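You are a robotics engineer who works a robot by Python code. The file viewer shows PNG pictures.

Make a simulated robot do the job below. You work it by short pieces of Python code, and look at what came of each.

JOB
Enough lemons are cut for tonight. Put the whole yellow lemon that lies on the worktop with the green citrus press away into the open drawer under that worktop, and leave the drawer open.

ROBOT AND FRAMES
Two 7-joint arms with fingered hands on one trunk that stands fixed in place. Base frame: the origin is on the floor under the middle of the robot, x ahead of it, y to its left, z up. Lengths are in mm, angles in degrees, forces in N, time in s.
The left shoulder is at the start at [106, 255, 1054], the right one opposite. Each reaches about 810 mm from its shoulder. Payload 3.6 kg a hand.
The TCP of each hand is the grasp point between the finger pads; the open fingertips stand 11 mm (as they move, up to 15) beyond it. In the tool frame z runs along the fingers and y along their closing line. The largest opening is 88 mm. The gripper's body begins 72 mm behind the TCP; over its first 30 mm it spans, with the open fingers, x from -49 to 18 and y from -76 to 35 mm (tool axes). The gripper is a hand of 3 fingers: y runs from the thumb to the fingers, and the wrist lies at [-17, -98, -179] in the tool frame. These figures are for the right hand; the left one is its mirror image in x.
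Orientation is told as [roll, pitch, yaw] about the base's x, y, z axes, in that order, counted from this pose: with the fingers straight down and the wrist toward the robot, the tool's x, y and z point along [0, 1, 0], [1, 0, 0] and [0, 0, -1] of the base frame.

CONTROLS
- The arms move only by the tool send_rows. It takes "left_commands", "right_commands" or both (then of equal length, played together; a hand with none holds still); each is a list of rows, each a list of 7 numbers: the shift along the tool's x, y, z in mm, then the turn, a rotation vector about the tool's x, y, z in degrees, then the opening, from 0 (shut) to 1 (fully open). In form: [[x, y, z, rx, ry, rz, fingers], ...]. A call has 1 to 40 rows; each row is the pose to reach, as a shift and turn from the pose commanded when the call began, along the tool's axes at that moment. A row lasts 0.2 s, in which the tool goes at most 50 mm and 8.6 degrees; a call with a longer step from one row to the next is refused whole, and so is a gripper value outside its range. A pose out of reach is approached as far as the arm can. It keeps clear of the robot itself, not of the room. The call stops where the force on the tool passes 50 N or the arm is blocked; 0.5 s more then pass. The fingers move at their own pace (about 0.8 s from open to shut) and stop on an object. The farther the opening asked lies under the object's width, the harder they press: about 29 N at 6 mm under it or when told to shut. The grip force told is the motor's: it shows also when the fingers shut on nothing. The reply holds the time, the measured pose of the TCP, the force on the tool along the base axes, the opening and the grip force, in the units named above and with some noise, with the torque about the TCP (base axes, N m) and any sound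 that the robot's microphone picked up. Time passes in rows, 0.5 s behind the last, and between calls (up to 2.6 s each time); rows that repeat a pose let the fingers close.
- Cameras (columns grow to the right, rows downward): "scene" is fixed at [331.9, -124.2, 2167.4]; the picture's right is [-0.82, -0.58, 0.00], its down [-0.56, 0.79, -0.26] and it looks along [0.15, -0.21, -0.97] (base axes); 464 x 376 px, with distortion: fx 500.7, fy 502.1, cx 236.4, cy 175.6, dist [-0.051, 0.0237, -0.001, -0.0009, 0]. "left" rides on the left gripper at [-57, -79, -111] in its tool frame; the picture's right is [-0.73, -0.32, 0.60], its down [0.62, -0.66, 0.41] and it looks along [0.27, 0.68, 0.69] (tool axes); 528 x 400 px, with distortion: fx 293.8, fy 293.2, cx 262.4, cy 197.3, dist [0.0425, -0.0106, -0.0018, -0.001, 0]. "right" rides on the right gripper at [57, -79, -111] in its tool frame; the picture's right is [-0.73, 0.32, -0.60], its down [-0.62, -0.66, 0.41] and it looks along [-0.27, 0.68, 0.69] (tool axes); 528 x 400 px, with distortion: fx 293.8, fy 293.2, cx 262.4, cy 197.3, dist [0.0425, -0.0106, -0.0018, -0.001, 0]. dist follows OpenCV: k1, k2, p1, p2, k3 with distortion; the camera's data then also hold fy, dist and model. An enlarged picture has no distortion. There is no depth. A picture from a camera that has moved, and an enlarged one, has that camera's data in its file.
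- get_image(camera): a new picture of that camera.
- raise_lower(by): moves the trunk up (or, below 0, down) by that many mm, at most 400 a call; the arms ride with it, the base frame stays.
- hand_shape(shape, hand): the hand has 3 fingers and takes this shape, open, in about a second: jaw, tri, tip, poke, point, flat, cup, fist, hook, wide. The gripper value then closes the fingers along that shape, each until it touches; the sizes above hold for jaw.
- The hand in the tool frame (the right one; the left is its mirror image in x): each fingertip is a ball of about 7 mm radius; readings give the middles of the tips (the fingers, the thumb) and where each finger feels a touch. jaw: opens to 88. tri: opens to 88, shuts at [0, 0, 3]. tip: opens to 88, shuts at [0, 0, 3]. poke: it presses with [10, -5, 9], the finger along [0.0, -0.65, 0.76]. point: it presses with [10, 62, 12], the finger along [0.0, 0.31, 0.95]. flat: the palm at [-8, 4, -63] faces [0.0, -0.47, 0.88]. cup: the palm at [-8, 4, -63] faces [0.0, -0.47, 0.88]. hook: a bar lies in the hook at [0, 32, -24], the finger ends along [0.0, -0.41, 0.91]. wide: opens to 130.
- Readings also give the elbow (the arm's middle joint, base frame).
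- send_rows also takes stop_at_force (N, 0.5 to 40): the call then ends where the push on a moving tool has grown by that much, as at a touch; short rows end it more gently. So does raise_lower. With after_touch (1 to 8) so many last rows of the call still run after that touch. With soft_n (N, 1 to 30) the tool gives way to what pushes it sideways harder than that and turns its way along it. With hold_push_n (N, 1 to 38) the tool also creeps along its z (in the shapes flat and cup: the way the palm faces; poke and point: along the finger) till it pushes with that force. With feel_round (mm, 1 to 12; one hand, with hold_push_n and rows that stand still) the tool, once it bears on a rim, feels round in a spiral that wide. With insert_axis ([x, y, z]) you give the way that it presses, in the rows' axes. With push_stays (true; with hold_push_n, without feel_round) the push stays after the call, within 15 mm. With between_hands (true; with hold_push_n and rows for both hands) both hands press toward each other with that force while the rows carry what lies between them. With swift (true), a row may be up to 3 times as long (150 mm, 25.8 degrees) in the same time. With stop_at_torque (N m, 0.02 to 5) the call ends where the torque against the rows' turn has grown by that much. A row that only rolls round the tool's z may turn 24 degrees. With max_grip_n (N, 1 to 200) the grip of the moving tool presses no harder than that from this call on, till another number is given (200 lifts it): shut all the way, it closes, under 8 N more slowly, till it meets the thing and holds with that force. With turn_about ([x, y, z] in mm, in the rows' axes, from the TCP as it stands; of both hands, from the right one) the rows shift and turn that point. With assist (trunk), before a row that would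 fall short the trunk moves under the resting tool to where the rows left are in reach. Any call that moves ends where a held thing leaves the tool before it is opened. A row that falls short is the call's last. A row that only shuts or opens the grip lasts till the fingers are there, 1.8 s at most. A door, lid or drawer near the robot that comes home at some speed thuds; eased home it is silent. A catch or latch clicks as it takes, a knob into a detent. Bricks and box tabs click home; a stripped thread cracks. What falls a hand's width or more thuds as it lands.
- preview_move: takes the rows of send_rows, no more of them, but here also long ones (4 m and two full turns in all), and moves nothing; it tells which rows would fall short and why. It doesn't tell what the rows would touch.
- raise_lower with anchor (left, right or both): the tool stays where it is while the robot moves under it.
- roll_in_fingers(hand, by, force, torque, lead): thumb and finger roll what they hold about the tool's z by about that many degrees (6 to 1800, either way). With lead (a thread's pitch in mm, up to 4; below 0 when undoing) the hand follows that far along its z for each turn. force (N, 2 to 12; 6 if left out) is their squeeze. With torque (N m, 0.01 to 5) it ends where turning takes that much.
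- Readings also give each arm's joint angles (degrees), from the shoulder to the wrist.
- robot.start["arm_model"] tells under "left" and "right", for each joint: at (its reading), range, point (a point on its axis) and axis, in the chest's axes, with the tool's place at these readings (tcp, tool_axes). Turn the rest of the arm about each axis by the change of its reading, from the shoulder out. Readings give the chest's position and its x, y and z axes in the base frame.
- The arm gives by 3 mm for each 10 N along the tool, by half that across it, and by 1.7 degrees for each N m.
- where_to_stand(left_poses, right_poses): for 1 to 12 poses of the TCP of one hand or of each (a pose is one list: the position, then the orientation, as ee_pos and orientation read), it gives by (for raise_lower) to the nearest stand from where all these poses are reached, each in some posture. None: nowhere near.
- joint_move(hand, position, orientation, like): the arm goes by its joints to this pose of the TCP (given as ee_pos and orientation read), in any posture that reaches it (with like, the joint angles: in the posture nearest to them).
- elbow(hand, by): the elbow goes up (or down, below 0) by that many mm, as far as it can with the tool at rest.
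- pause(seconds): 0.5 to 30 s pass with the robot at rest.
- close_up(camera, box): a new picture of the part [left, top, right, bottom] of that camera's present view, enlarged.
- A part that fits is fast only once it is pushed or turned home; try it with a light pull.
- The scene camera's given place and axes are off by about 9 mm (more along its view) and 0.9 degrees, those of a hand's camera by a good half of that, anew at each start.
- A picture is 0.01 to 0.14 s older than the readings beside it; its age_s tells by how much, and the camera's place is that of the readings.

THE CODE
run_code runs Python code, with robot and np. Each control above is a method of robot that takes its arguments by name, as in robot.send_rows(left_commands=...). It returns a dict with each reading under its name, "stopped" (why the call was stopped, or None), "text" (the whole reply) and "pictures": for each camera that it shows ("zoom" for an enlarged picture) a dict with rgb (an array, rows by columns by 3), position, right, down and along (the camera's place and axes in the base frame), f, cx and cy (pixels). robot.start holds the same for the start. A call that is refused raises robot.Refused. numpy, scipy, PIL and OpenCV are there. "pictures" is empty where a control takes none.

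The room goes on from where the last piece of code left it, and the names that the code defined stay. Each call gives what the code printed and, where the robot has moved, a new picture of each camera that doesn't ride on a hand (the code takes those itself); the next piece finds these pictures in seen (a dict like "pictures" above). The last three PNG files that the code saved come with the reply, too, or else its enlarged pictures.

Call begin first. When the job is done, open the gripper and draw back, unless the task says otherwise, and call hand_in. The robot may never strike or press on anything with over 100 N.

Request:
begin()

```text
The code runs in /workdir/runs/start0.
t: 0.0
left_ee_pos: [476.6, -8.5, 1195.9]
left_orientation: [0.2, 0.2, 0.1]
left_force: [-0.2, 0.4, 1.1]
left_wrist_torque: [-0.01, 0.02, -0.01]
left_opening: 87.6
left_gripper_force: 0.0
left_shape: jaw
left_fingertips: [[-9.7, 50.9, 3.1], [10.4, 51.5, 2.6], [-0.3, -51.4, 0.7]]
left_joint angles: [133.3, 4.8, -62.8, 83.7, 79.4, -115.4, 74.8]
left_elbow: [369.5, 256.6, 1223.7]
right_ee_pos: [348.6, -454.5, 1128.6]
right_orientation: [0.1, 0.1, 0.2]
right_force: [0.1, -0.3, -1.2]
right_wrist_torque: [0.01, 0.0, -0.01]
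right_opening: 87.8
right_gripper_force: 0.1
right_shape: jaw
right_fingertips: [[10.0, 50.7, 3.4], [-9.9, 50.5, 3.6], [-0.3, -51.2, 0.9]]
right_joint angles: [18.5, 87.7, 56.6, 117.5, 100.3, -113.0, 27.8]
right_elbow: [119.9, -566.1, 1068.2]
trunk travel left (down, up): [-200.0, 557.0]
chest position: [89.4, -1.5, 1058.9]
chest axes: [[0.9738, 0.0007, -0.2274], [-0.0004, 1.0, 0.0014], [0.2274, -0.0013, 0.9738]]
at 0 s; pictures: scene
```

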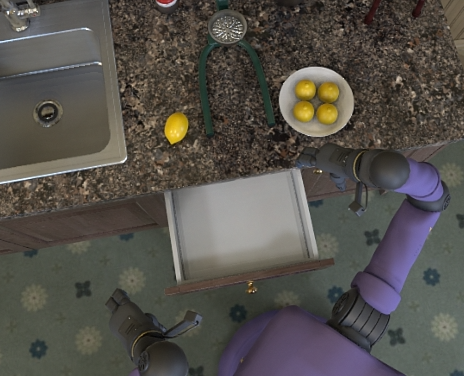

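```python
from PIL import Image
import json
print(robot.start.keys())
print(robot.start['arm_model'])
for k,v in robot.start['pictures'].items():
    print(k,{a:b for a,b in v.items() if a!='rgb'})
def save(p,name,s=1):
    im=Image.fromarray(p['rgb'].astype('uint8'))
    if s!=1: im=im.resize((int(im.width*s),int(im.height*s)),Image.LANCZOS)
    im.save(name)
L0=robot.get_image(camera='left'); R0=robot.get_image(camera='right')
print(L0['text']);print(R0['text'])
save(L0['pictures']['left'],'l.png',1.5);save(R0['pictures']['right'],'r.png',1.5)
S0=robot.get_image(camera='scene')
save(S0['pictures']['scene'],'s.png',2.5)
```

```text
dict_keys(['stopped', 'text', 't', 'left_ee_pos', 'left_orientation', 'left_force', 'left_wrist_torque', 'left_opening', 'left_gripper_force', 'left_shape', 'left_fingertips', 'left_joint angles', 'left_elbow', 'right_ee_pos', 'right_orientation', 'right_force', 'right_wrist_torque', 'right_opening', 'right_gripper_force', 'right_shape', 'right_fingertips', 'right_joint angles', 'right_elbow', 'trunk travel left (down, up)', 'chest position', 'chest axes', 'pictures', 'arm_model'])
{'left': {'at': [133.28, 4.84, -62.8, 83.68, 79.38, -115.44, 74.85], 'range': [[-66.0, 170.0], [-23.0, 147.0], [-147.0, 147.0], [2.0, 144.0], [-164.0, 164.0], [-115.0, 115.0], [-172.0, 172.0]], 'point': [[16.3, 188.1, 0.0], [16.3, 256.1, 0.0], [84.0, 264.1, 64.1], [234.3, 256.8, 225.1], [239.6, 181.9, 285.9], [204.5, 11.3, 375.5], [246.8, 11.3, 340.3]], 'axis': [[-0.0003, -1.0, 0.0014], [-0.6881, 0.0012, 0.7256], [-0.723, -0.0851, -0.6855], [0.6399, -0.4565, -0.6182], [0.1792, 0.8709, -0.4576], [-0.6166, -0.263, -0.742], [-0.7693, 0.0009, 0.6389]], 'slides': [False, False, False, False, False, False, False], 'tcp': [340.8, -5.7, 223.8], 'tool_axes': [[-0.0004, 1.0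, -0.0018], [0.9732, 0.0008, 0.2298], [0.2298, -0.0017, -0.9732]]}, 'right': {'at': [18.49, 87.74, 56.6, 117.45, 100.33, -112.97, 27.84], 'range': [[-66.0, 170.0], [-23.0, 147.0], [-147.0, 147.0], [2.0, 144.0], [-164.0, 164.0], [-115.0, 115.0], [-172.0, 172.0]], 'point': [[16.2, -185.1, 0.6], [16.1, -253.1, 0.7], [17.3, -346.7, -2.7], [27.4, -565.8, 17.6], [51.4, -552.2, 110.3], [94.5, -467.5, 281.5], [136.8, -467.6, 246.3]], 'axis': [[-0.0003, -1.0, 0.0014], [-0.9473, -0.0001, -0.3204], [0.0123, -0.9993, -0.0359], [-0.9671, -0.021, 0.2537], [0.2199, 0.4326, 0.8743], [0.2995, -0.8829, 0.3616], [0.769, -0.0009, -0.6392]], 'slides': [False, False, False, False, False, False, False], 'tcp': [230.7, -451.0, 129.7], 'tool_axes': [[-0.0011, 1.0, -0.0028], [0.9733, 0.0017, 0.2295], [0.2295, -0.0025, -0.9733]]}}
scene {'position': array([ 331.9, -124.2, 2167.4]), 'right': array([-0.8178, -0.5755,  0.    ]), 'down': array([-0.5559,  0.79  , -0.2586]), 'along': array([ 0.1488, -0.2114, -0.966 ]), 'f': 500.7, 'cx': 236.4, 'cy': 175.6, 'fy': 502.1, 'dist': array([-0.051 ,  0.0237, -0.001 , -0.0009,  0.    ]), 'model': 'radial', 'age_s': 0.115}
right {'position': array([ 269.4, -397.2, 1239.7]), 'right': array([ 0.3214, -0.7333,  0.5992]), 'down': array([-0.6641, -0.6256, -0.4095]), 'along': array([ 0.675 , -0.2663, -0.6881]), 'f': 293.8, 'cx': 262.4, 'cy': 197.3, 'fy': 293.2, 'dist': array([ 0.0425, -0.0106, -0.0018, -0.001 ,  0.    ]), 'model': 'radial', 'age_s': 0.025}
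left {'position': array([ 398.1,  -67.3, 1307.1]), 'right': array([-0.3179, -0.7342, -0.5998]), 'down': array([-0.6665,  0.6231, -0.4094]), 'along': array([ 0.6743,  0.2696, -0.6874]), 'f': 293.8, 'cx': 262.4, 'cy': 197.3, 'fy': 293.2, 'dist': array([ 0.0425, -0.0106, -0.0018, -0.001 ,  0.    ]), 'model': 'radial', 'age_s': 0.045}
taken
taken
at 0 s; pictures: l.png, r.png, s.png
```

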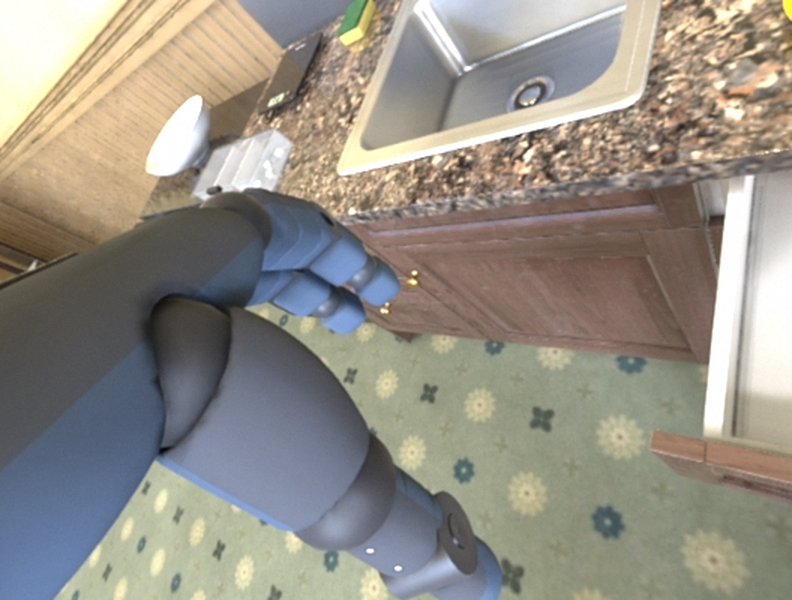

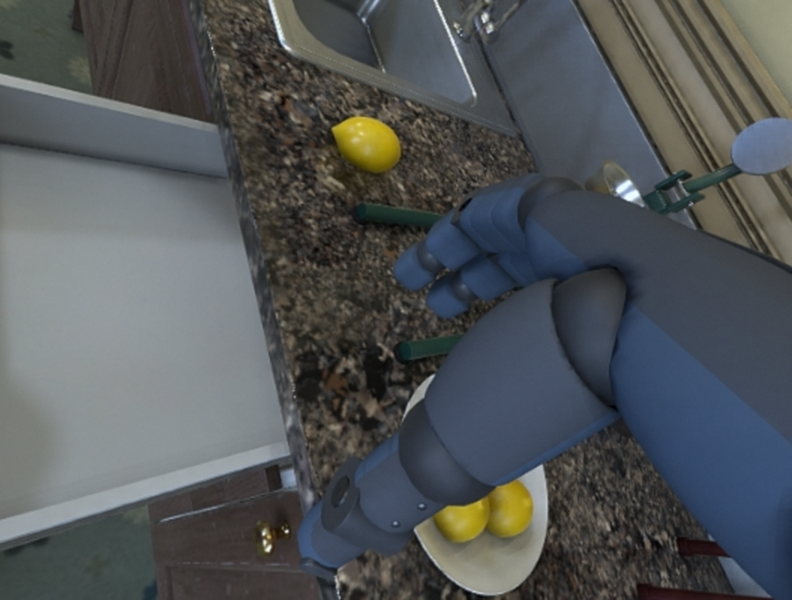

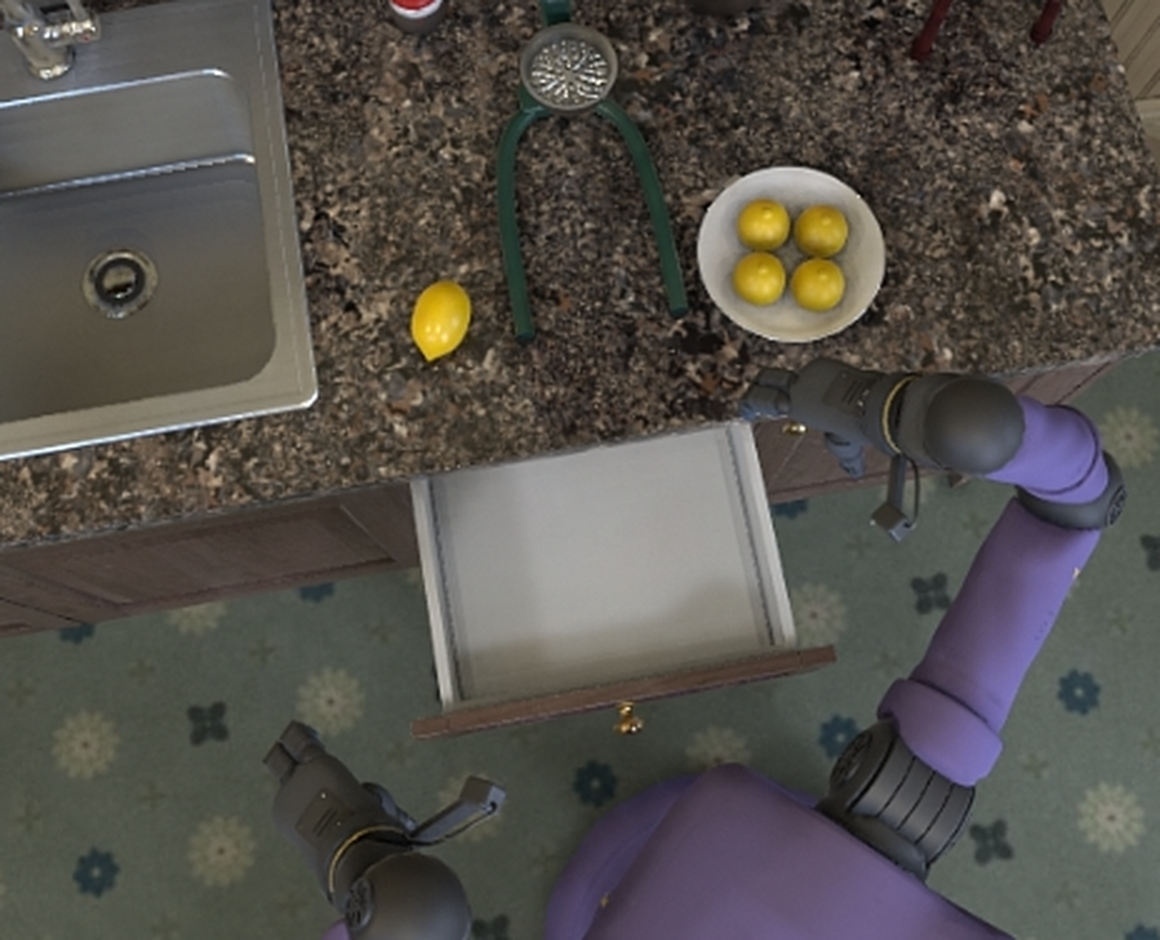

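```python
import cv2
def ray(p,u,v):
    K=np.array([[p['f'],0,p['cx']],[0,p.get('fy',p['f']),p['cy']],[0,0,1.]])
    d=p.get('dist',None)
    if d is None: d=np.zeros(5)
    n=cv2.undistortPoints(np.array([[[u,v]]],float),K,np.array(d,float))[0,0]
    r=n[0]*np.array(p['right'])+n[1]*np.array(p['down'])+np.array(p['along'])
    return np.array(p['position'],float),r/np.linalg.norm(r)
def tri(*rays):
    A=np.zeros((3,3));b=np.zeros(3)
    for o,d in rays:
        M=np.eye(3)-np.outer(d,d);A+=M;b+=M@o
    x=np.linalg.solve(A,b)
    return x.round(1),[round(float(np.linalg.norm(np.cross(x-o,d))),1) for o,d in rays]
def onz(p,u,v,z):
    o,d=ray(p,u,v);return (o+d*(z-o[2])/d[2]).round(1)
def proj(p,X):
    X=np.array(X,float)-p['position']
    c=np.array([X@p['right'],X@p['down'],X@p['along']])
    K=np.array([[p['f'],0,p['cx']],[0,p.get('fy',p['f']),p['cy']],[0,0,1.]])
    d=p.get('dist',None)
    if d is None: d=np.zeros(5)
    return cv2.projectPoints(c[None],np.zeros(3),np.zeros(3),K,np.array(d,float))[0][0,0].round(1)
s=S0['pictures']['scene'];r=R0['pictures']['right'];l=L0['pictures']['left']
def sr(a,b): return tri(ray(s,(a[0]+.5)/2.5-.5,(a[1]+.5)/2.5-.5),ray(r,(b[0]+.5)/1.5-.5,(b[1]+.5)/1.5-.5))
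def sl(a,b): return tri(ray(s,(a[0]+.5)/2.5-.5,(a[1]+.5)/2.5-.5),ray(l,(b[0]+.5)/1.5-.5,(b[1]+.5)/1.5-.5))
print('lemon',sr((441,318),(367,144)))
print('lemon tip',sr((429,360),(332,129)))
print('press foot L',sr((524,338),(356,213)))
print('press foot R',sr((679,313),(398,351)))
print('sink corner',sr((315,403),(285,51)))
print('sink corner',sl((315,403),(638,103)))
print('drawer front L',sl((413,727),(653,432)))
print('knob',sr((795,428),(264,539)))
print('drawer side L at worktop',sr((419,480),(218,125)))
z=robot.close_up(camera='scene',box=[130,80,230,160])
save(z['pictures']['zoom'],'z.png')
z2=robot.close_up(camera='scene',box=[140,140,360,320])
save(z2['pictures']['zoom'],'z2.png')
z3=robot.close_up(camera='right',box=[190,50,300,140])
save(z3['pictures']['zoom'],'z3.png')
print(z['pictures']['zoom']['rgb'].shape,{a:b for a,b in z['pictures']['zoom'].items() if a!='rgb'})
```

```text
lemon (array([ 723.3, -404.8,  941.7]), [4.3, 4.3])
lemon tip (array([ 708.6, -364.2,  933.1]), [2.8, 2.8])
press foot L (array([ 645.6, -442.7,  918.9]), [4.1, 4.1])
press foot R (array([ 529. , -557.1,  920.3]), [6.5, 6.5])
sink corner (array([ 783.7, -262.7,  914.5]), [1.7, 1.7])
sink corner (array([ 794.8, -267.6,  885.6]), [0.2, 0.2])
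drawer front L (array([508.8, -55.6, 857.2]), [1.4, 1.4])
knob (array([ 363.2, -571.7,  772.6]), [4.5, 4.5])
drawer side L at worktop (array([ 658.6, -268.2,  866.8]), [2.1, 2.1])
(380, 464, 3) {'position': array([ 331.9, -124.2, 2167.4]), 'right': array([-0.8178, -0.5755,  0.    ]), 'down': array([-0.5559,  0.79  , -0.2586]), 'along': array([ 0.1488, -0.2114, -0.966 ]), 'f': 2315.7, 'cx': 493.5, 'cy': 447.0, 'age_s': 0.115}
at 0 s; pictures: z.png, z2.png, z3.png
```

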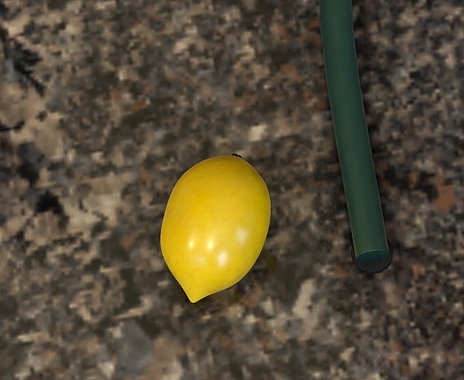

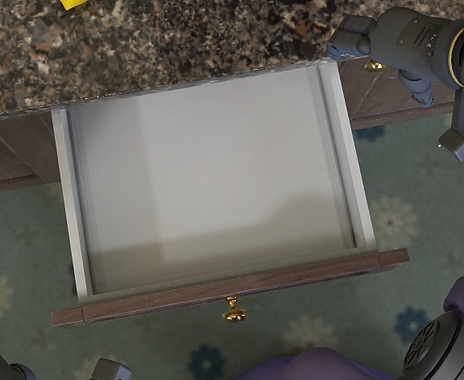

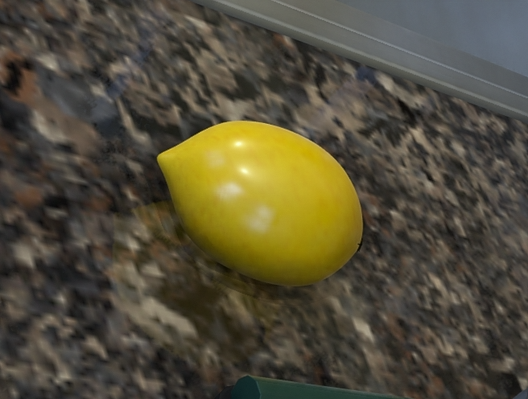

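```python
from scipy.spatial.transform import Rotation as Rot
R00=np.array([[0,1,0],[1,0,0],[0,0,-1.]]).T
def Rm(o): return Rot.from_euler('xyz',o,degrees=True).as_matrix()@R00
def S25(u,v,z): return onz(s,(u+.5)/2.5-.5,(v+.5)/2.5-.5,z)
zp=z['pictures']['zoom'];zp3=z3['pictures']['zoom']
print('tip',tri(ray(zp,193,302),ray(zp3,158,158)),'stem',tri(ray(zp,237,155),ray(zp3,360,246)), 'ctr',tri(ray(zp,216,225),ray(zp3,265,203)))
for n,(u,v,h) in dict(edgeL=(0,545,910),edgeM=(415,478,910),edgeR=(745,420,910),edgeRR=(1158,349,910),frontL=(413,727,857),frontR=(835,650,857),sideL=(447,710,850),sideR=(790,645,850),sideLb=(420,482,850),sideRb=(745,425,850)).items():
    print(n,S25(u,v,h))
print('sieve',sr((570,68),(618,186)))
print('bowl lemon',sr((759,277),(462,520)))
for u,v in [(524,338),(512,250),(505,180),(520,115)]:
    print([S25(u,v,h) for h in (915,960,1000)])
# floor of the drawer: its left edge in the right camera, and in the scene
for h in (720,740,760,780,800):
    print(h,onz(r,0/1.5,144/1.5,h),onz(r,225/1.5,178/1.5,h),S25(445,480,h),S25(470,690,h))
print('top edge',[ (onz(r,0,80/1.5,h),onz(r,218/1.5,127/1.5,h)) for h in (840,857)])
state={'r':R0}
def rows_to(cur_p,cur_R,p,o,g,step=30,astep=6,nmin=1):
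    Rt=Rm(o);d=cur_R.T@(np.array(p,float)-cur_p);rv=Rot.from_matrix(cur_R.T@Rt).as_rotvec(degrees=True)
    n=max(nmin,int(np.ceil(np.linalg.norm(d)/step)),int(np.ceil(np.linalg.norm(rv)/astep)))
    return [[*map(float,d*k/n),*map(float,rv*k/n),float(g)] for k in range(1,n+1)]
cp=np.array(robot.start['right_ee_pos']);cR=Rm(robot.start['right_orientation'])
rows=rows_to(cp,cR,[640,-380,1090],[0,0,20],1)
print(robot.preview_move(right_commands=rows)['text'])
print(robot.where_to_stand(right_poses=[[723,-405,935,0,0,20],[480,-290,790,0,0,20],[480,-290,1000,0,0,20]])['text'])
```

```text
tip (array([ 707.5, -364. ,  933.6]), [2.1, 2.1]) stem (array([ 735. , -443.6,  950. ]), [3.0, 3.0]) ctr (array([ 721.5, -405. ,  942.9]), [3.0, 3.0])
edgeL [958.   41.7 910. ]
edgeM [ 651.3 -261.   910. ]
edgeR [ 406.8 -509.   910. ]
edgeRR [  86.6 -830.7  910. ]
frontL [508.6 -57.  857. ]
frontR [ 196.5 -371.9  857. ]
sideL [491.2 -90.7 850. ]
sideR [ 237.3 -350.5  850. ]
sideLb [ 659.5 -267.1  850. ]
sideRb [ 407.3 -522.6  850. ]
sieve (array([ 724. , -628.6, 1112.6]), [12.5, 12.5])
bowl lemon (array([ 463.5, -684.4,  881.1]), [29.9, 29.9])
[array([ 647.5, -447.9,  915. ]), array([ 636.1, -436.3,  960. ]), array([ 626.1, -426. , 1000. ])]
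[array([ 717. , -521.8,  915. ]), array([ 703.2, -507.5,  960. ]), array([ 690.9, -494.8, 1000. ])]
[array([ 772.2, -584.3,  915. ]), array([ 756.4, -567.8,  960. ]), array([ 742.3, -553.1, 1000. ])]
[array([ 805.5, -658.2,  915. ]), array([ 788.5, -639. ,  960. ]), array([ 773.4, -621.9, 1000. ])]
720 [ 569.8 -117.1  720. ] [ 739.5 -283.1  720. ] [ 668.9 -300.3  720. ] [ 498.8 -120.4  720. ]
740 [ 558.3 -127.9  740. ] [ 721.4 -287.5  740. ] [ 664.3 -297.9  740. ] [ 496.5 -120.5  740. ]
760 [ 546.7 -138.7  760. ] [ 703.3 -291.9  760. ] [ 659.6 -295.4  760. ] [ 494.2 -120.5  760. ]
780 [ 535.1 -149.5  780. ] [ 685.2 -296.3  780. ] [ 655. -293.  780.] [ 491.9 -120.6  780. ]
800 [ 523.6 -160.2  800. ] [ 667.2 -300.6  800. ] [ 650.3 -290.6  800. ] [ 489.6 -120.6  800. ]
top edge [(array([ 550.8, -135.6,  840. ]), array([ 685.5, -262.8,  840. ])), (array([ 538.8, -146.7,  857. ]), array([ 667.8, -268.5,  857. ]))]
every row is in reach
right fingertips at the last pose, as now bent (base frame): [[683.0, -352.0, 1089.0], [690.0, -371.0, 1089.0], [590.0, -397.0, 1091.0]]
by: -100.0
at 0 s; pictures: scene
```

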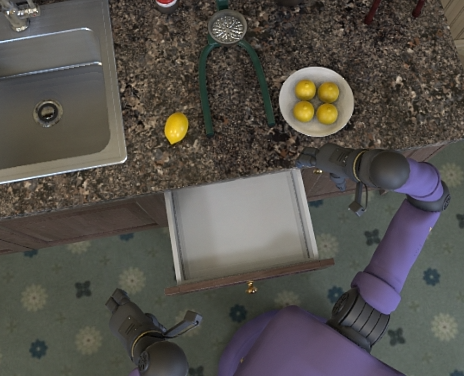

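```python
last=robot.start
def brief(x):
    for k in ('t','stopped','right_ee_pos','right_orientation','right_force','right_opening','right_gripper_force','right_elbow','right_joint angles'):
        print(k,x.get(k),end='; ')
    print()
def go(p,o,g,step=30,astep=6,nmin=1,hold=0,**kw):
    global last
    cp=np.array(last['right_ee_pos']);cR=Rm(last['right_orientation'])
    rows=rows_to(cp,cR,p,o,g,step,astep,nmin)
    rows+= [rows[-1]]*hold
    last=robot.send_rows(right_commands=rows,**kw)
    return last
def look(name,sc=1.5):
    p=robot.get_image(camera='right')['pictures']['right'];save(p,name,sc);return p
x=go([520,-350,1110],[0,0,20],1,hold=1);print(x['text'])
r1=look('r1.png')
x=go([680,-380,1070],[0,0,20],1,hold=1);brief(x)
r2=look('r2.png')
```

```text
t: 2.9
left_ee_pos: [476.8, -8.0, 1195.8]
left_orientation: [0.2, 0.2, 0.1]
left_force: [-0.7, -0.3, -0.3]
left_wrist_torque: [-0.01, -0.04, -0.03]
left_opening: 87.6
left_gripper_force: 0.1
left_shape: jaw
left_fingertips: [[-9.7, 50.9, 3.1], [10.4, 51.5, 2.6], [-0.3, -51.4, 0.7]]
left_joint angles: [133.3, 4.9, -62.8, 83.7, 79.4, -115.5, 74.9]
left_elbow: [369.5, 256.6, 1223.7]
right_ee_pos: [519.4, -347.7, 1110.1]
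right_orientation: [-0.1, -0.1, 20.1]
right_force: [-0.2, 0.0, 0.4]
right_wrist_torque: [-0.02, 0.01, -0.01]
right_opening: 87.8
right_gripper_force: 0.1
right_shape: jaw
right_fingertips: [[10.0, 50.7, 3.4], [-9.9, 50.5, 3.6], [-0.3, -51.2, 0.9]]
right_joint angles: [-7.7, 117.8, 46.9, 101.9, 113.2, -69.0, 12.7]
right_elbow: [183.7, -520.6, 1204.4]
right joints allow a turn about the tool's z of: [110.0, -100.0]
trunk travel left (down, up): [-200.0, 557.0]
chest position: [89.8, -1.2, 1058.9]
chest axes: [[0.9737, 0.0003, -0.2277], [0.0, 1.0, 0.0012], [0.2277, -0.0011, 0.9737]]
t 4.8; stopped None; right_ee_pos [676.9, -385.0, 1071.4]; right_orientation [-0.1, 0.0, 20.1]; right_force [-0.5, -0.3, -0.1]; right_opening 87.8; right_gripper_force 0.1; right_elbow [301.8, -454.1, 1195.6]; right_joint angles [-36.8, 136.4, 53.4, 60.0, 124.6, -61.9, -12.1];
at 5 s; pictures: scene, r1.png, r2.png
```

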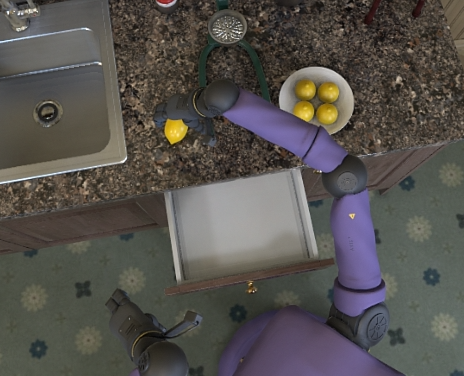

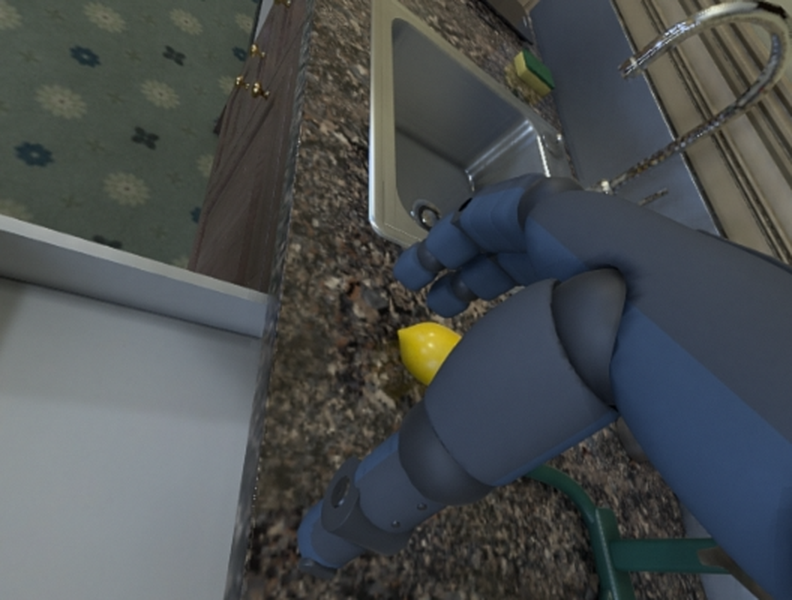

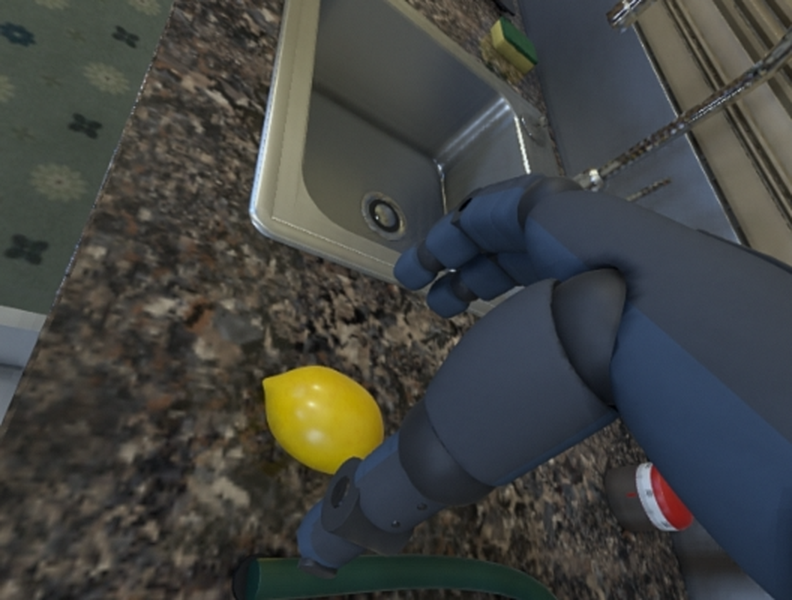

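```python
def R15(p,u,v): return ray(p,(u+.5)/1.5-.5,(v+.5)/1.5-.5)
print('tip',tri(R15(r,332,129),R15(r1,398,332),R15(r2,263,381)))
print('foot',tri(R15(r,356,213),R15(r2,243,580)))
print('sink corner',tri(R15(r,285,51),R15(r1,376,229),R15(r2,257,226)))
def ymask(p):
    h=cv2.cvtColor(p['rgb'].astype('uint8'),cv2.COLOR_RGB2HSV)
    m=((h[...,0]>17)&(h[...,0]<35)&(h[...,1]>150)&(h[...,2]>85)).astype('uint8')
    return cv2.morphologyEx(m,cv2.MORPH_OPEN,np.ones((3,3),'uint8'))
def cont(p,X):
    m=ymask(p);uv=proj(p,X)
    cs,_=cv2.findContours(m,cv2.RETR_EXTERNAL,cv2.CHAIN_APPROX_NONE)
    c=max(cs,key=lambda c:cv2.pointPolygonTest(c,(float(uv[0]),float(uv[1])),True))
    return c[:,0,:].astype(float)
X0=[722,-405,942]
E={}
for n,p in dict(r=r,r2=r2,zp=zp,zp3=zp3).items():
    c=cont(p,X0);e=cv2.fitEllipse(cv2.convexHull(c.astype('float32')));E[n]=ray(p,*e[0])
    d=np.linalg.norm(np.array(X0)-p['position']); print(n,e,np.array(e[1])*d/p['f'])
print(tri(E['zp3'],E['r2']),tri(E['zp3'],E['r2'],E['zp']),tri(E['r2'],E['zp']))
# drawer left wall: planes through edges in two hand views
def plane(p,a,b):
    o,d1=R15(p,*a);_,d2=R15(p,*b);n=np.cross(d1,d2);return o,n/np.linalg.norm(n)
for h in (740,760,780,800):
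    print(h,[onz(p,u/1.5,v/1.5,h) for p,u,v in [(r,0,144),(r,225,178),(r1,0,278),(r1,260,339)]])
for h in (820,840,860):
    print(h,[onz(p,u/1.5,v/1.5,h) for p,u,v in [(r,0,85),(r,218,134),(r1,0,229),(r1,264,304)]])
```

```text
tip (array([ 716.4, -360.3,  926.5]), [0.7, 0.7, 0.4])
foot (array([ 650.2, -439. ,  913.2]), [0.4, 0.4])
sink corner (array([ 798.9, -258.9,  905.9]), [2.3, 2.8, 1.5])
r ((245.0713653564453, 94.41417694091797), (31.606037139892578, 47.51578140258789), 118.30274963378906) [58.28363636 87.62226382]
r2 ((214.32740783691406, 277.81756591796875), (65.48441314697266, 85.74425506591797), 122.62489318847656) [62.45718489 81.78045025]
zp ((214.3207244873047, 225.77755737304688), (104.77484130859375, 149.11207580566406), 17.77154541015625) [59.55632042 84.75857806]
zp3 ((263.5638732910156, 197.85165405273438), (140.10617065429688, 214.08290100097656), 116.07392120361328) [57.37107386 87.66327613]
(array([ 726.5, -399.8,  939.4]), [0.8, 0.8]) (array([ 722.6, -401.8,  943.7]), [1.8, 3.8, 5.0]) (array([ 716.5, -399.6,  958.7]), [3.9, 3.9])
740 [array([ 558.3, -127.9,  740. ]), array([ 721.4, -287.5,  740. ]), array([ 534.7, -112. ,  740. ]), array([ 704.5, -281. ,  740. ])]
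760 [array([ 546.7, -138.7,  760. ]), array([ 703.3, -291.9,  760. ]), array([ 530.2, -120.7,  760. ]), array([ 692.9, -282.7,  760. ])]
780 [array([ 535.1, -149.5,  780. ]), array([ 685.2, -296.3,  780. ]), array([ 525.6, -129.4,  780. ]), array([ 681.4, -284.4,  780. ])]
800 [array([ 523.6, -160.2,  800. ]), array([ 667.2, -300.6,  800. ]), array([ 521.1, -138.1,  800. ]), array([ 669.8, -286. ,  800. ])]
820 [array([ 560.6, -126.4,  820. ]), array([ 697.1, -262.4,  820. ]), array([ 536. , -109.1,  820. ]), array([ 685.8, -258.8,  820. ])]
840 [array([ 546.7, -139.3,  840. ]), array([ 676.7, -268.9,  840. ]), array([ 530.5, -119.6,  840. ]), array([ 672.9, -261.9,  840. ])]
860 [array([ 532.8, -152.3,  860. ]), array([ 656.3, -275.3,  860. ]), array([ 525. , -130.1,  860. ]), array([ 660., -265.,  860.])]
at 5 s; pictures: none, as the robot has not moved
```

```python
x=go([729,-401,1010],[0,0,19],0.95,step=20,hold=2);brief(x)
r3=look('r3.png')
cp=np.array(last['right_ee_pos']);cR=Rm(last['right_orientation'])
def one(p,o,g):
    return [*map(float,cR.T@(np.array(p,float)-cp)),*map(float,Rot.from_matrix(cR.T@Rm(o)).as_rotvec(degrees=True)),g]
for yaw in (19,0,-20,40):
    print(yaw,robot.preview_move(right_commands=[one([729,-401,930],[0,0,19],1),one([729,-401,1010],[0,0,19],1),one([465,-305,1010],[0,0,yaw],1),one([465,-305,900],[0,0,yaw],1),one([465,-305,785],[0,0,yaw],1)])['text'])
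print(proj(r3,[729,-401,936])*1.5,proj(r3,[716.4,-360.3,926.5])*1.5)
```

```text
t 6.5; stopped None; right_ee_pos [730.2, -398.6, 1009.4]; right_orientation [0.3, 0.2, 18.6]; right_force [0.1, -0.1, 1.2]; right_opening 82.2; right_gripper_force 0.0; right_elbow [354.5, -418.0, 1157.7]; right_joint angles [-51.2, 144.0, 57.0, 40.7, 129.2, -60.1, -21.7]; 
19 every row is in reach
right fingertips at the last pose, as now bent (base frame): [[509.0, -280.0, 780.0], [516.0, -299.0, 780.0], [419.0, -322.0, 782.0]]
0 every row is in reach
right fingertips at the last pose, as now bent (base frame): [[515.0, -296.0, 780.0], [515.0, -316.0, 780.0], [416.0, -306.0, 782.0]]
-20 every row is in reach
right fingertips at the last pose, as now bent (base frame): [[516.0, -313.0, 780.0], [509.0, -332.0, 780.0], [419.0, -289.0, 782.0]]
40 every row is in reach
right fingertips at the last pose, as now bent (base frame): [[497.0, -267.0, 780.0], [510.0, -282.0, 780.0], [428.0, -338.0, 782.0]]
[296.25 438.  ] [207.9 387. ]
at 7 s; pictures: scene, r3.png
```

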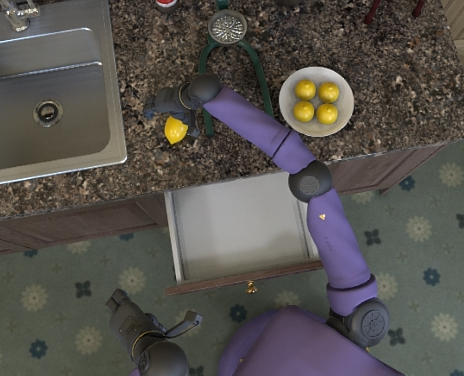

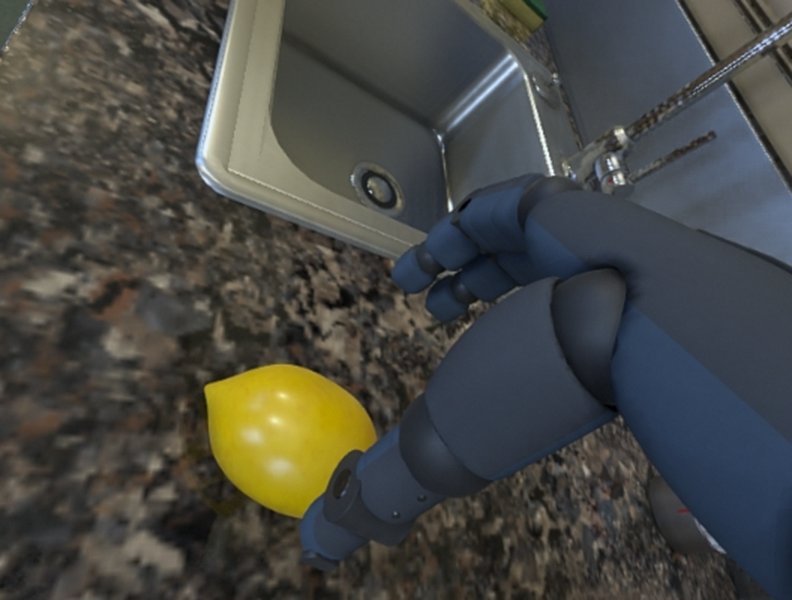

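```python
print('tip',tri(R15(r,332,129),R15(r1,398,332),R15(r2,263,381),R15(r3,205,388)))
x=go([728.5,-400,965],[0,0,19],0.95,step=10,hold=1,stop_at_force=6);brief(x)
r4=look('r4.png')
if not x['stopped']:
    x=go([728.5,-400,934],[0,0,19],0.95,step=6,hold=2,stop_at_force=5);print(x['text'])
    r5=look('r5.png')
```

```text
tip (array([ 715.3, -360.2,  927.5]), [0.9, 0.7, 0.2, 0.6])
t 8.7; stopped None; right_ee_pos [729.3, -400.8, 964.2]; right_orientation [0.0, -0.1, 19.1]; right_force [0.2, -0.2, 0.0]; right_opening 82.3; right_gripper_force 0.1; right_elbow [343.2, -434.0, 1138.8]; right_joint angles [-53.6, 140.6, 56.1, 47.7, 127.5, -53.5, -20.6]; 
t: 10.6
left_ee_pos: [476.5, -8.6, 1195.7]
left_orientation: [0.2, 0.2, 0.1]
left_force: [-0.1, -0.6, 0.2]
left_mean force: [-0.01, -0.05, 0.32]
left_wrist_torque: [0.0, -0.01, 0.03]
left_opening: 87.6
left_gripper_force: 0.1
left_shape: jaw
left_fingertips: [[-9.7, 50.9, 3.1], [10.4, 51.5, 2.6], [-0.3, -51.4, 0.7]]
left_joint angles: [133.5, 4.7, -62.7, 83.7, 79.5, -115.7, 75.0]
left_elbow: [370.5, 253.2, 1226.5]
right_ee_pos: [730.1, -399.4, 935.5]
right_orientation: [0.0, -0.1, 19.1]
right_force: [0.6, -0.3, 0.3]
right_mean force: [0.43, 0.34, -0.33]
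right_wrist_torque: [-0.02, -0.01, -0.01]
right_opening: 82.3
right_gripper_force: 0.0
right_shape: jaw
right_fingertips: [[9.3, 48.7, 3.8], [-10.5, 49.5, 3.8], [0.1, -49.9, 1.7]]
right_joint angles: [-55.8, 139.3, 55.6, 50.6, 126.8, -49.5, -19.9]
right_elbow: [348.9, -442.9, 1129.7]
right joints allow a turn about the tool's z of: [70.0, -20.0]
trunk travel left (down, up): [-200.0, 557.0]
chest position: [91.6, 0.3, 1057.2]
chest axes: [[0.9734, 0.0002, -0.2291], [0.0, 1.0, 0.0011], [0.2291, -0.001, 0.9734]]
at 11 s; pictures: scene, r4.png, r5.png
```

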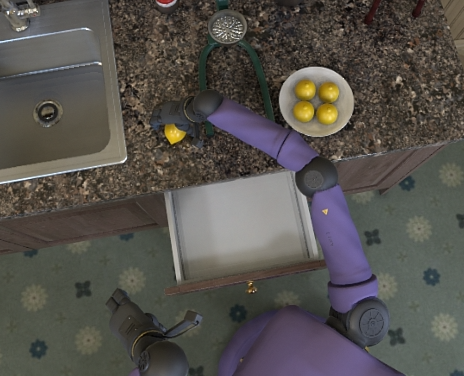

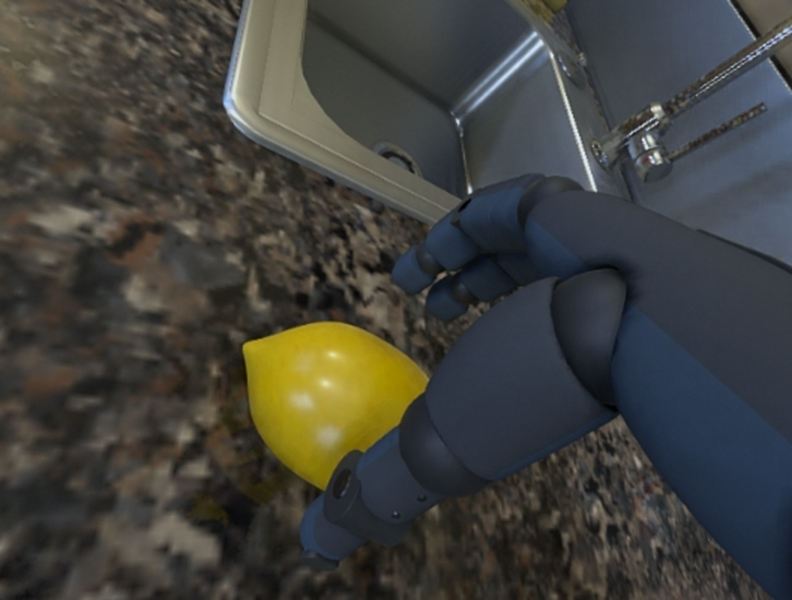

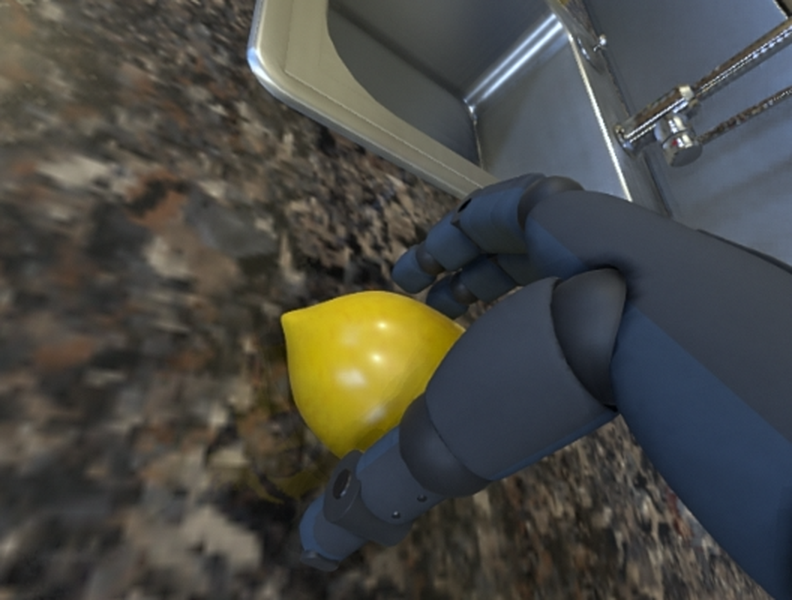

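```python
last=robot.send_rows(right_commands=[[0,0,0,0,0,0,g] for g in (0.88,0.81,0.74,0.67,0.6,0.5,0.4,0.4,0.4)],max_grip_n=14)
print(last['text'])
r6=look('r6.png')
```

```text
t: 13.2
left_ee_pos: [476.5, -8.6, 1195.8]
left_orientation: [0.2, 0.2, 0.1]
left_force: [-0.4, 0.4, 0.5]
left_mean force: [0.02, -0.07, 0.18]
left_wrist_torque: [0.01, 0.01, 0.01]
left_opening: 87.6
left_gripper_force: 0.1
left_shape: jaw
left_fingertips: [[-9.7, 50.9, 3.1], [10.4, 51.5, 2.6], [-0.3, -51.4, 0.7]]
left_joint angles: [133.5, 4.7, -62.7, 83.7, 79.5, -115.7, 75.0]
left_elbow: [370.5, 253.2, 1226.5]
right_ee_pos: [730.2, -399.4, 935.2]
right_orientation: [0.0, -0.1, 19.1]
right_force: [0.4, 0.3, 0.0]
right_mean force: [-0.16, 0.06, 0.28]
right_wrist_torque: [0.0, -0.01, 0.02]
right_opening: 46.2
right_gripper_force: 14.0
right_shape: jaw
right_fingertips: [[10.3, 31.8, 3.3], [-11.1, 31.5, 3.1], [0.9, -29.0, 2.5]]
right_touch: [[9.6, 27.2, 2.7], [-9.5, 27.7, -0.1], [3.0, -25.1, 0.1]]
right_joint angles: [-55.8, 139.3, 55.6, 50.7, 126.8, -49.5, -19.9]
right_elbow: [348.9, -442.9, 1129.7]
right joints allow a turn about the tool's z of: [70.0, -20.0]
trunk travel left (down, up): [-200.0, 557.0]
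chest position: [91.7, 0.2, 1057.1]
chest axes: [[0.9734, 0.0003, -0.2292], [0.0, 1.0, 0.0012], [0.2292, -0.0011, 0.9734]]
at 13 s; pictures: scene, r6.png
```

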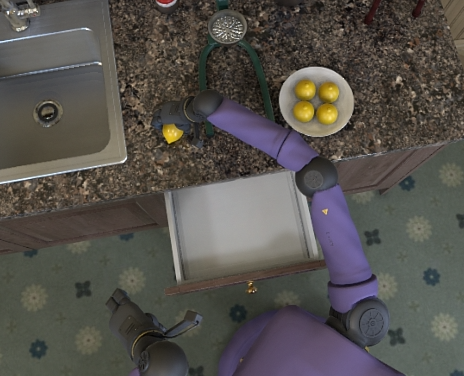

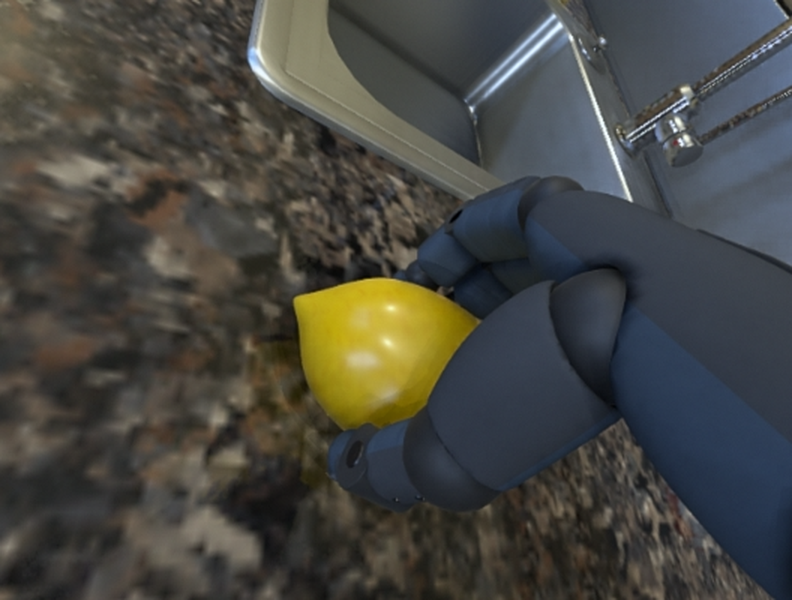

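```python
x=go([730,-399.5,960],[0,0,19],0.4,step=6,hold=3);brief(x);print(x.get('right_touch'),x.get('right_mean force'))
r7=look('r7.png')
if not x['stopped']:
    x=go([725,-395,1000],[0,0,19],0.4,step=10,hold=4);brief(x);print(x.get('right_touch'),x.get('right_mean force'))
    r8=look('r8.png')
```

```text
t 14.9; stopped None; right_ee_pos [729.5, -399.3, 959.5]; right_orientation [0.0, -0.1, 19.1]; right_force [-0.7, 0.7, -1.0]; right_opening 46.2; right_gripper_force 14.2; right_elbow [346.7, -436.9, 1137.5]; right_joint angles [-53.9, 140.3, 56.1, 48.7, 127.1, -52.7, -20.0]; 
[[9.2, 26.8, 3.6], [-9.1, 28.0, 0.2], [1.0, -25.2, 0.1]] [0.22, 0.08, -1.02]
t 16.8; stopped stopped in row 8 (right hand): the held thing left the tool; the commanded pose is now the measured one; right_ee_pos [724.2, -395.4, 1000.8]; right_orientation [0.0, -0.1, 19.1]; right_force [0.3, 0.6, -0.4]; right_opening 33.0; right_gripper_force 0.1; right_elbow [343.9, -431.8, 1153.9]; right_joint angles [-50.0, 141.2, 56.3, 47.6, 126.9, -57.2, -19.0]; 
None [-0.41, 0.3, 0.77]
at 17 s; pictures: scene, r7.png, r8.png
```

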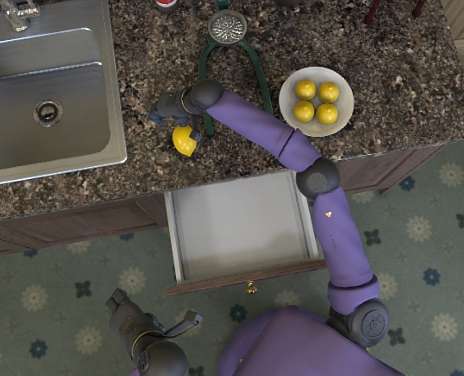

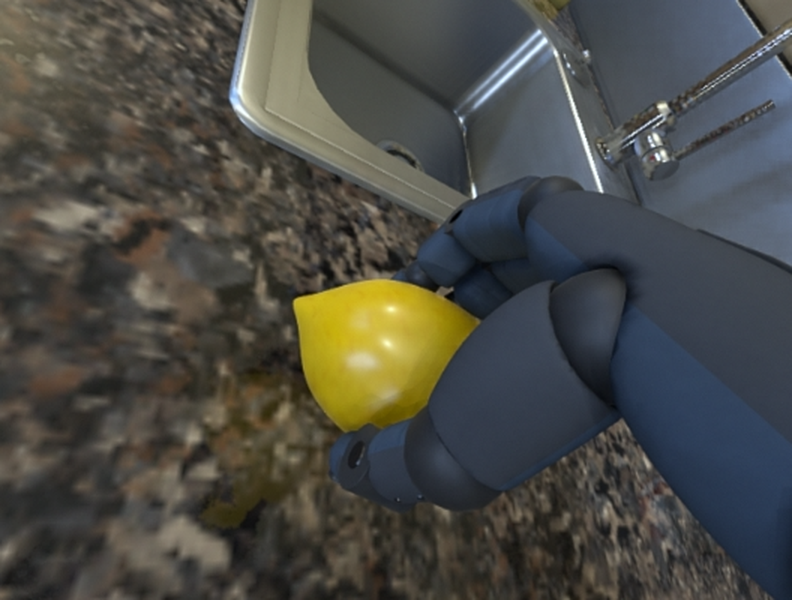

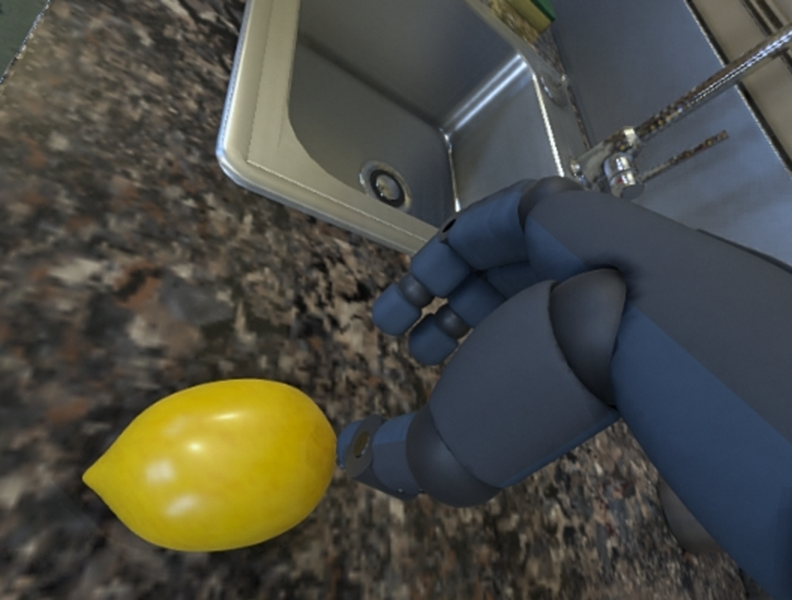

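```python
print(last['text'])
last=robot.pause(seconds=1.5)
r9=look('r9.png')
z4=robot.close_up(camera='scene',box=[130,90,240,200]);zp4=z4['pictures']['zoom'];save(zp4,'z4.png',1.5)
```

```text
t: 16.8
left_ee_pos: [476.5, -8.6, 1195.7]
left_orientation: [0.2, 0.2, 0.1]
left_force: [-0.1, -0.3, 0.2]
left_mean force: [-0.46, -0.02, 0.07]
left_wrist_torque: [0.03, 0.0, 0.03]
left_opening: 87.6
left_gripper_force: 0.1
left_shape: jaw
left_fingertips: [[-9.7, 50.9, 3.1], [10.4, 51.5, 2.6], [-0.3, -51.4, 0.7]]
left_joint angles: [133.5, 4.7, -62.7, 83.7, 79.5, -115.7, 75.0]
left_elbow: [370.5, 253.2, 1226.5]
right_ee_pos: [724.2, -395.4, 1000.8]
right_orientation: [0.0, -0.1, 19.1]
right_force: [0.3, 0.6, -0.4]
right_mean force: [-0.41, 0.3, 0.77]
right_wrist_torque: [-0.01, -0.01, -0.01]
right_opening: 33.0
right_gripper_force: 0.1
right_shape: jaw
right_fingertips: [[9.6, 25.2, 3.9], [-10.3, 24.8, 3.9], [0.1, -26.4, 1.5]]
right_joint angles: [-50.0, 141.2, 56.3, 47.6, 126.9, -57.2, -19.0]
right_elbow: [343.9, -431.8, 1153.9]
right joints allow a turn about the tool's z of: [60.0, -10.0]
trunk travel left (down, up): [-199.0, 558.0]
chest position: [91.6, 0.3, 1057.2]
chest axes: [[0.9734, 0.0002, -0.2291], [0.0, 1.0, 0.0011], [0.2291, -0.001, 0.9734]]
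stopped in row 8 (right hand): the held thing left the tool; the commanded pose is now the measured one
at 20 s; pictures: scene, r9.png, z4.png
```

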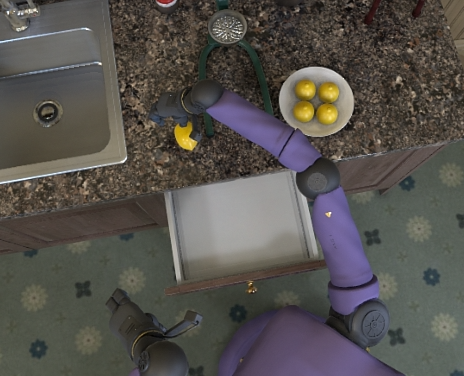

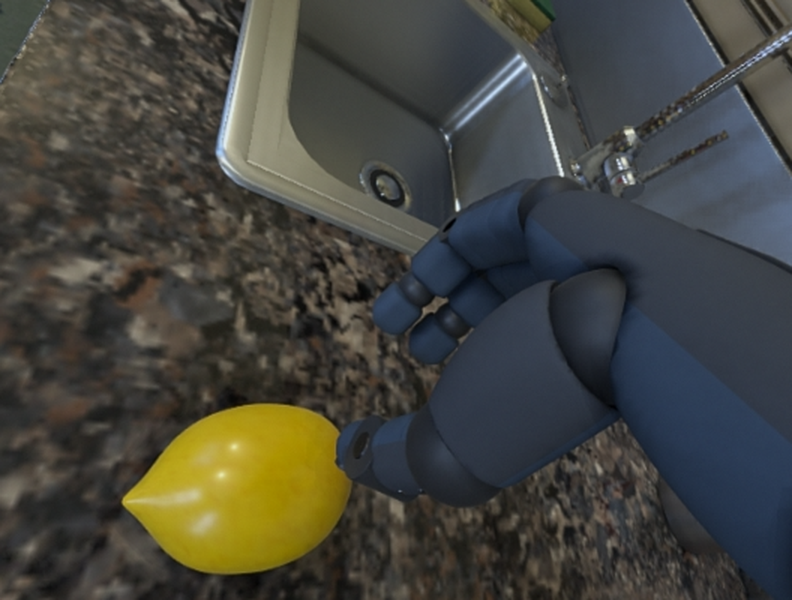

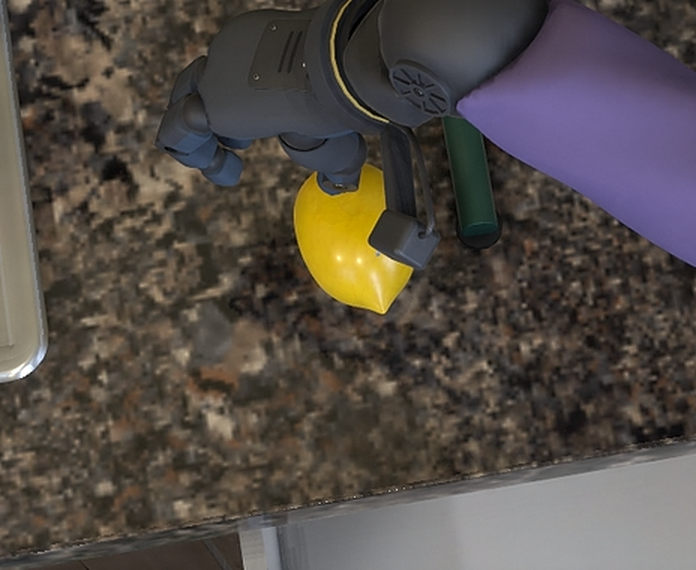

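```python
views=[]
x=go([715,-395,1015],[0,0,19],1,step=10,nmin=3,hold=3);brief(x);va=look('va.png');views.append((va,x))
x=go([665,-420,1020],[0,0,45],1,step=15,hold=3);brief(x);vb=look('vb.png');views.append((vb,x))
x=go([640,-440,1000],[0,0,5],1,step=15,hold=3);brief(x);vc=look('vc.png');views.append((vc,x))
cp=np.array(last['right_ee_pos']);cR=Rm(last['right_orientation'])
for yaw in (35,45,54,65):
    print(yaw,robot.preview_move(right_commands=[one([693,-395,1000],[0,0,yaw],1),one([693,-395,920],[0,0,yaw],1)])['text'])
```

```text
t 21.0; stopped None; right_ee_pos [714.9, -395.9, 1014.5]; right_orientation [0.0, -0.1, 19.1]; right_force [-0.3, 0.0, -0.1]; right_opening 82.6; right_gripper_force 0.1; right_elbow [332.4, -437.8, 1166.4]; right_joint angles [-47.2, 139.8, 55.7, 50.6, 126.0, -57.9, -17.2]; 
t 22.7; stopped None; right_ee_pos [664.3, -420.0, 1019.7]; right_orientation [-0.1, -0.1, 44.8]; right_force [-0.2, 0.1, 0.6]; right_opening 82.6; right_gripper_force 0.1; right_elbow [318.5, -463.1, 1149.9]; right_joint angles [-49.6, 133.2, 64.6, 48.0, 134.0, -73.0, -48.6]; 
t 24.8; stopped None; right_ee_pos [640.4, -438.9, 1001.6]; right_orientation [0.0, -0.1, 5.5]; right_force [0.7, 0.0, -1.3]; right_opening 82.6; right_gripper_force 0.1; right_elbow [254.7, -502.2, 1171.8]; right_joint angles [-31.8, 123.4, 45.1, 79.6, 107.4, -52.9, 10.1]; 
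35 every row is in reach
right fingertips at the last pose, as now bent (base frame): [[729.0, -358.0, 916.0], [740.0, -375.0, 916.0], [650.0, -425.0, 918.0]]
45 every row is in reach
right fingertips at the last pose, as now bent (base frame): [[722.0, -352.0, 916.0], [736.0, -367.0, 916.0], [656.0, -432.0, 918.0]]
54 every row is in reach
right fingertips at the last pose, as now bent (base frame): [[715.0, -348.0, 916.0], [731.0, -360.0, 916.0], [662.0, -437.0, 918.0]]
65 right hand would fall short: row 1, 2 (row 1: joint 2 at its end (1 is at the shoulder); short by 10.0 mm and 8.0 degrees; the last pose is in reach with the trunk moved by -50.0 mm; with assist the robot looks for a place from which the rows are in reach)
right fingertips at the last pose, as now bent (base frame): [[706.0, -345.0, 916.0], [724.0, -354.0, 916.0], [670.0, -442.0, 918.0]]
at 25 s; pictures: scene, va.png, vb.png, vc.png
```

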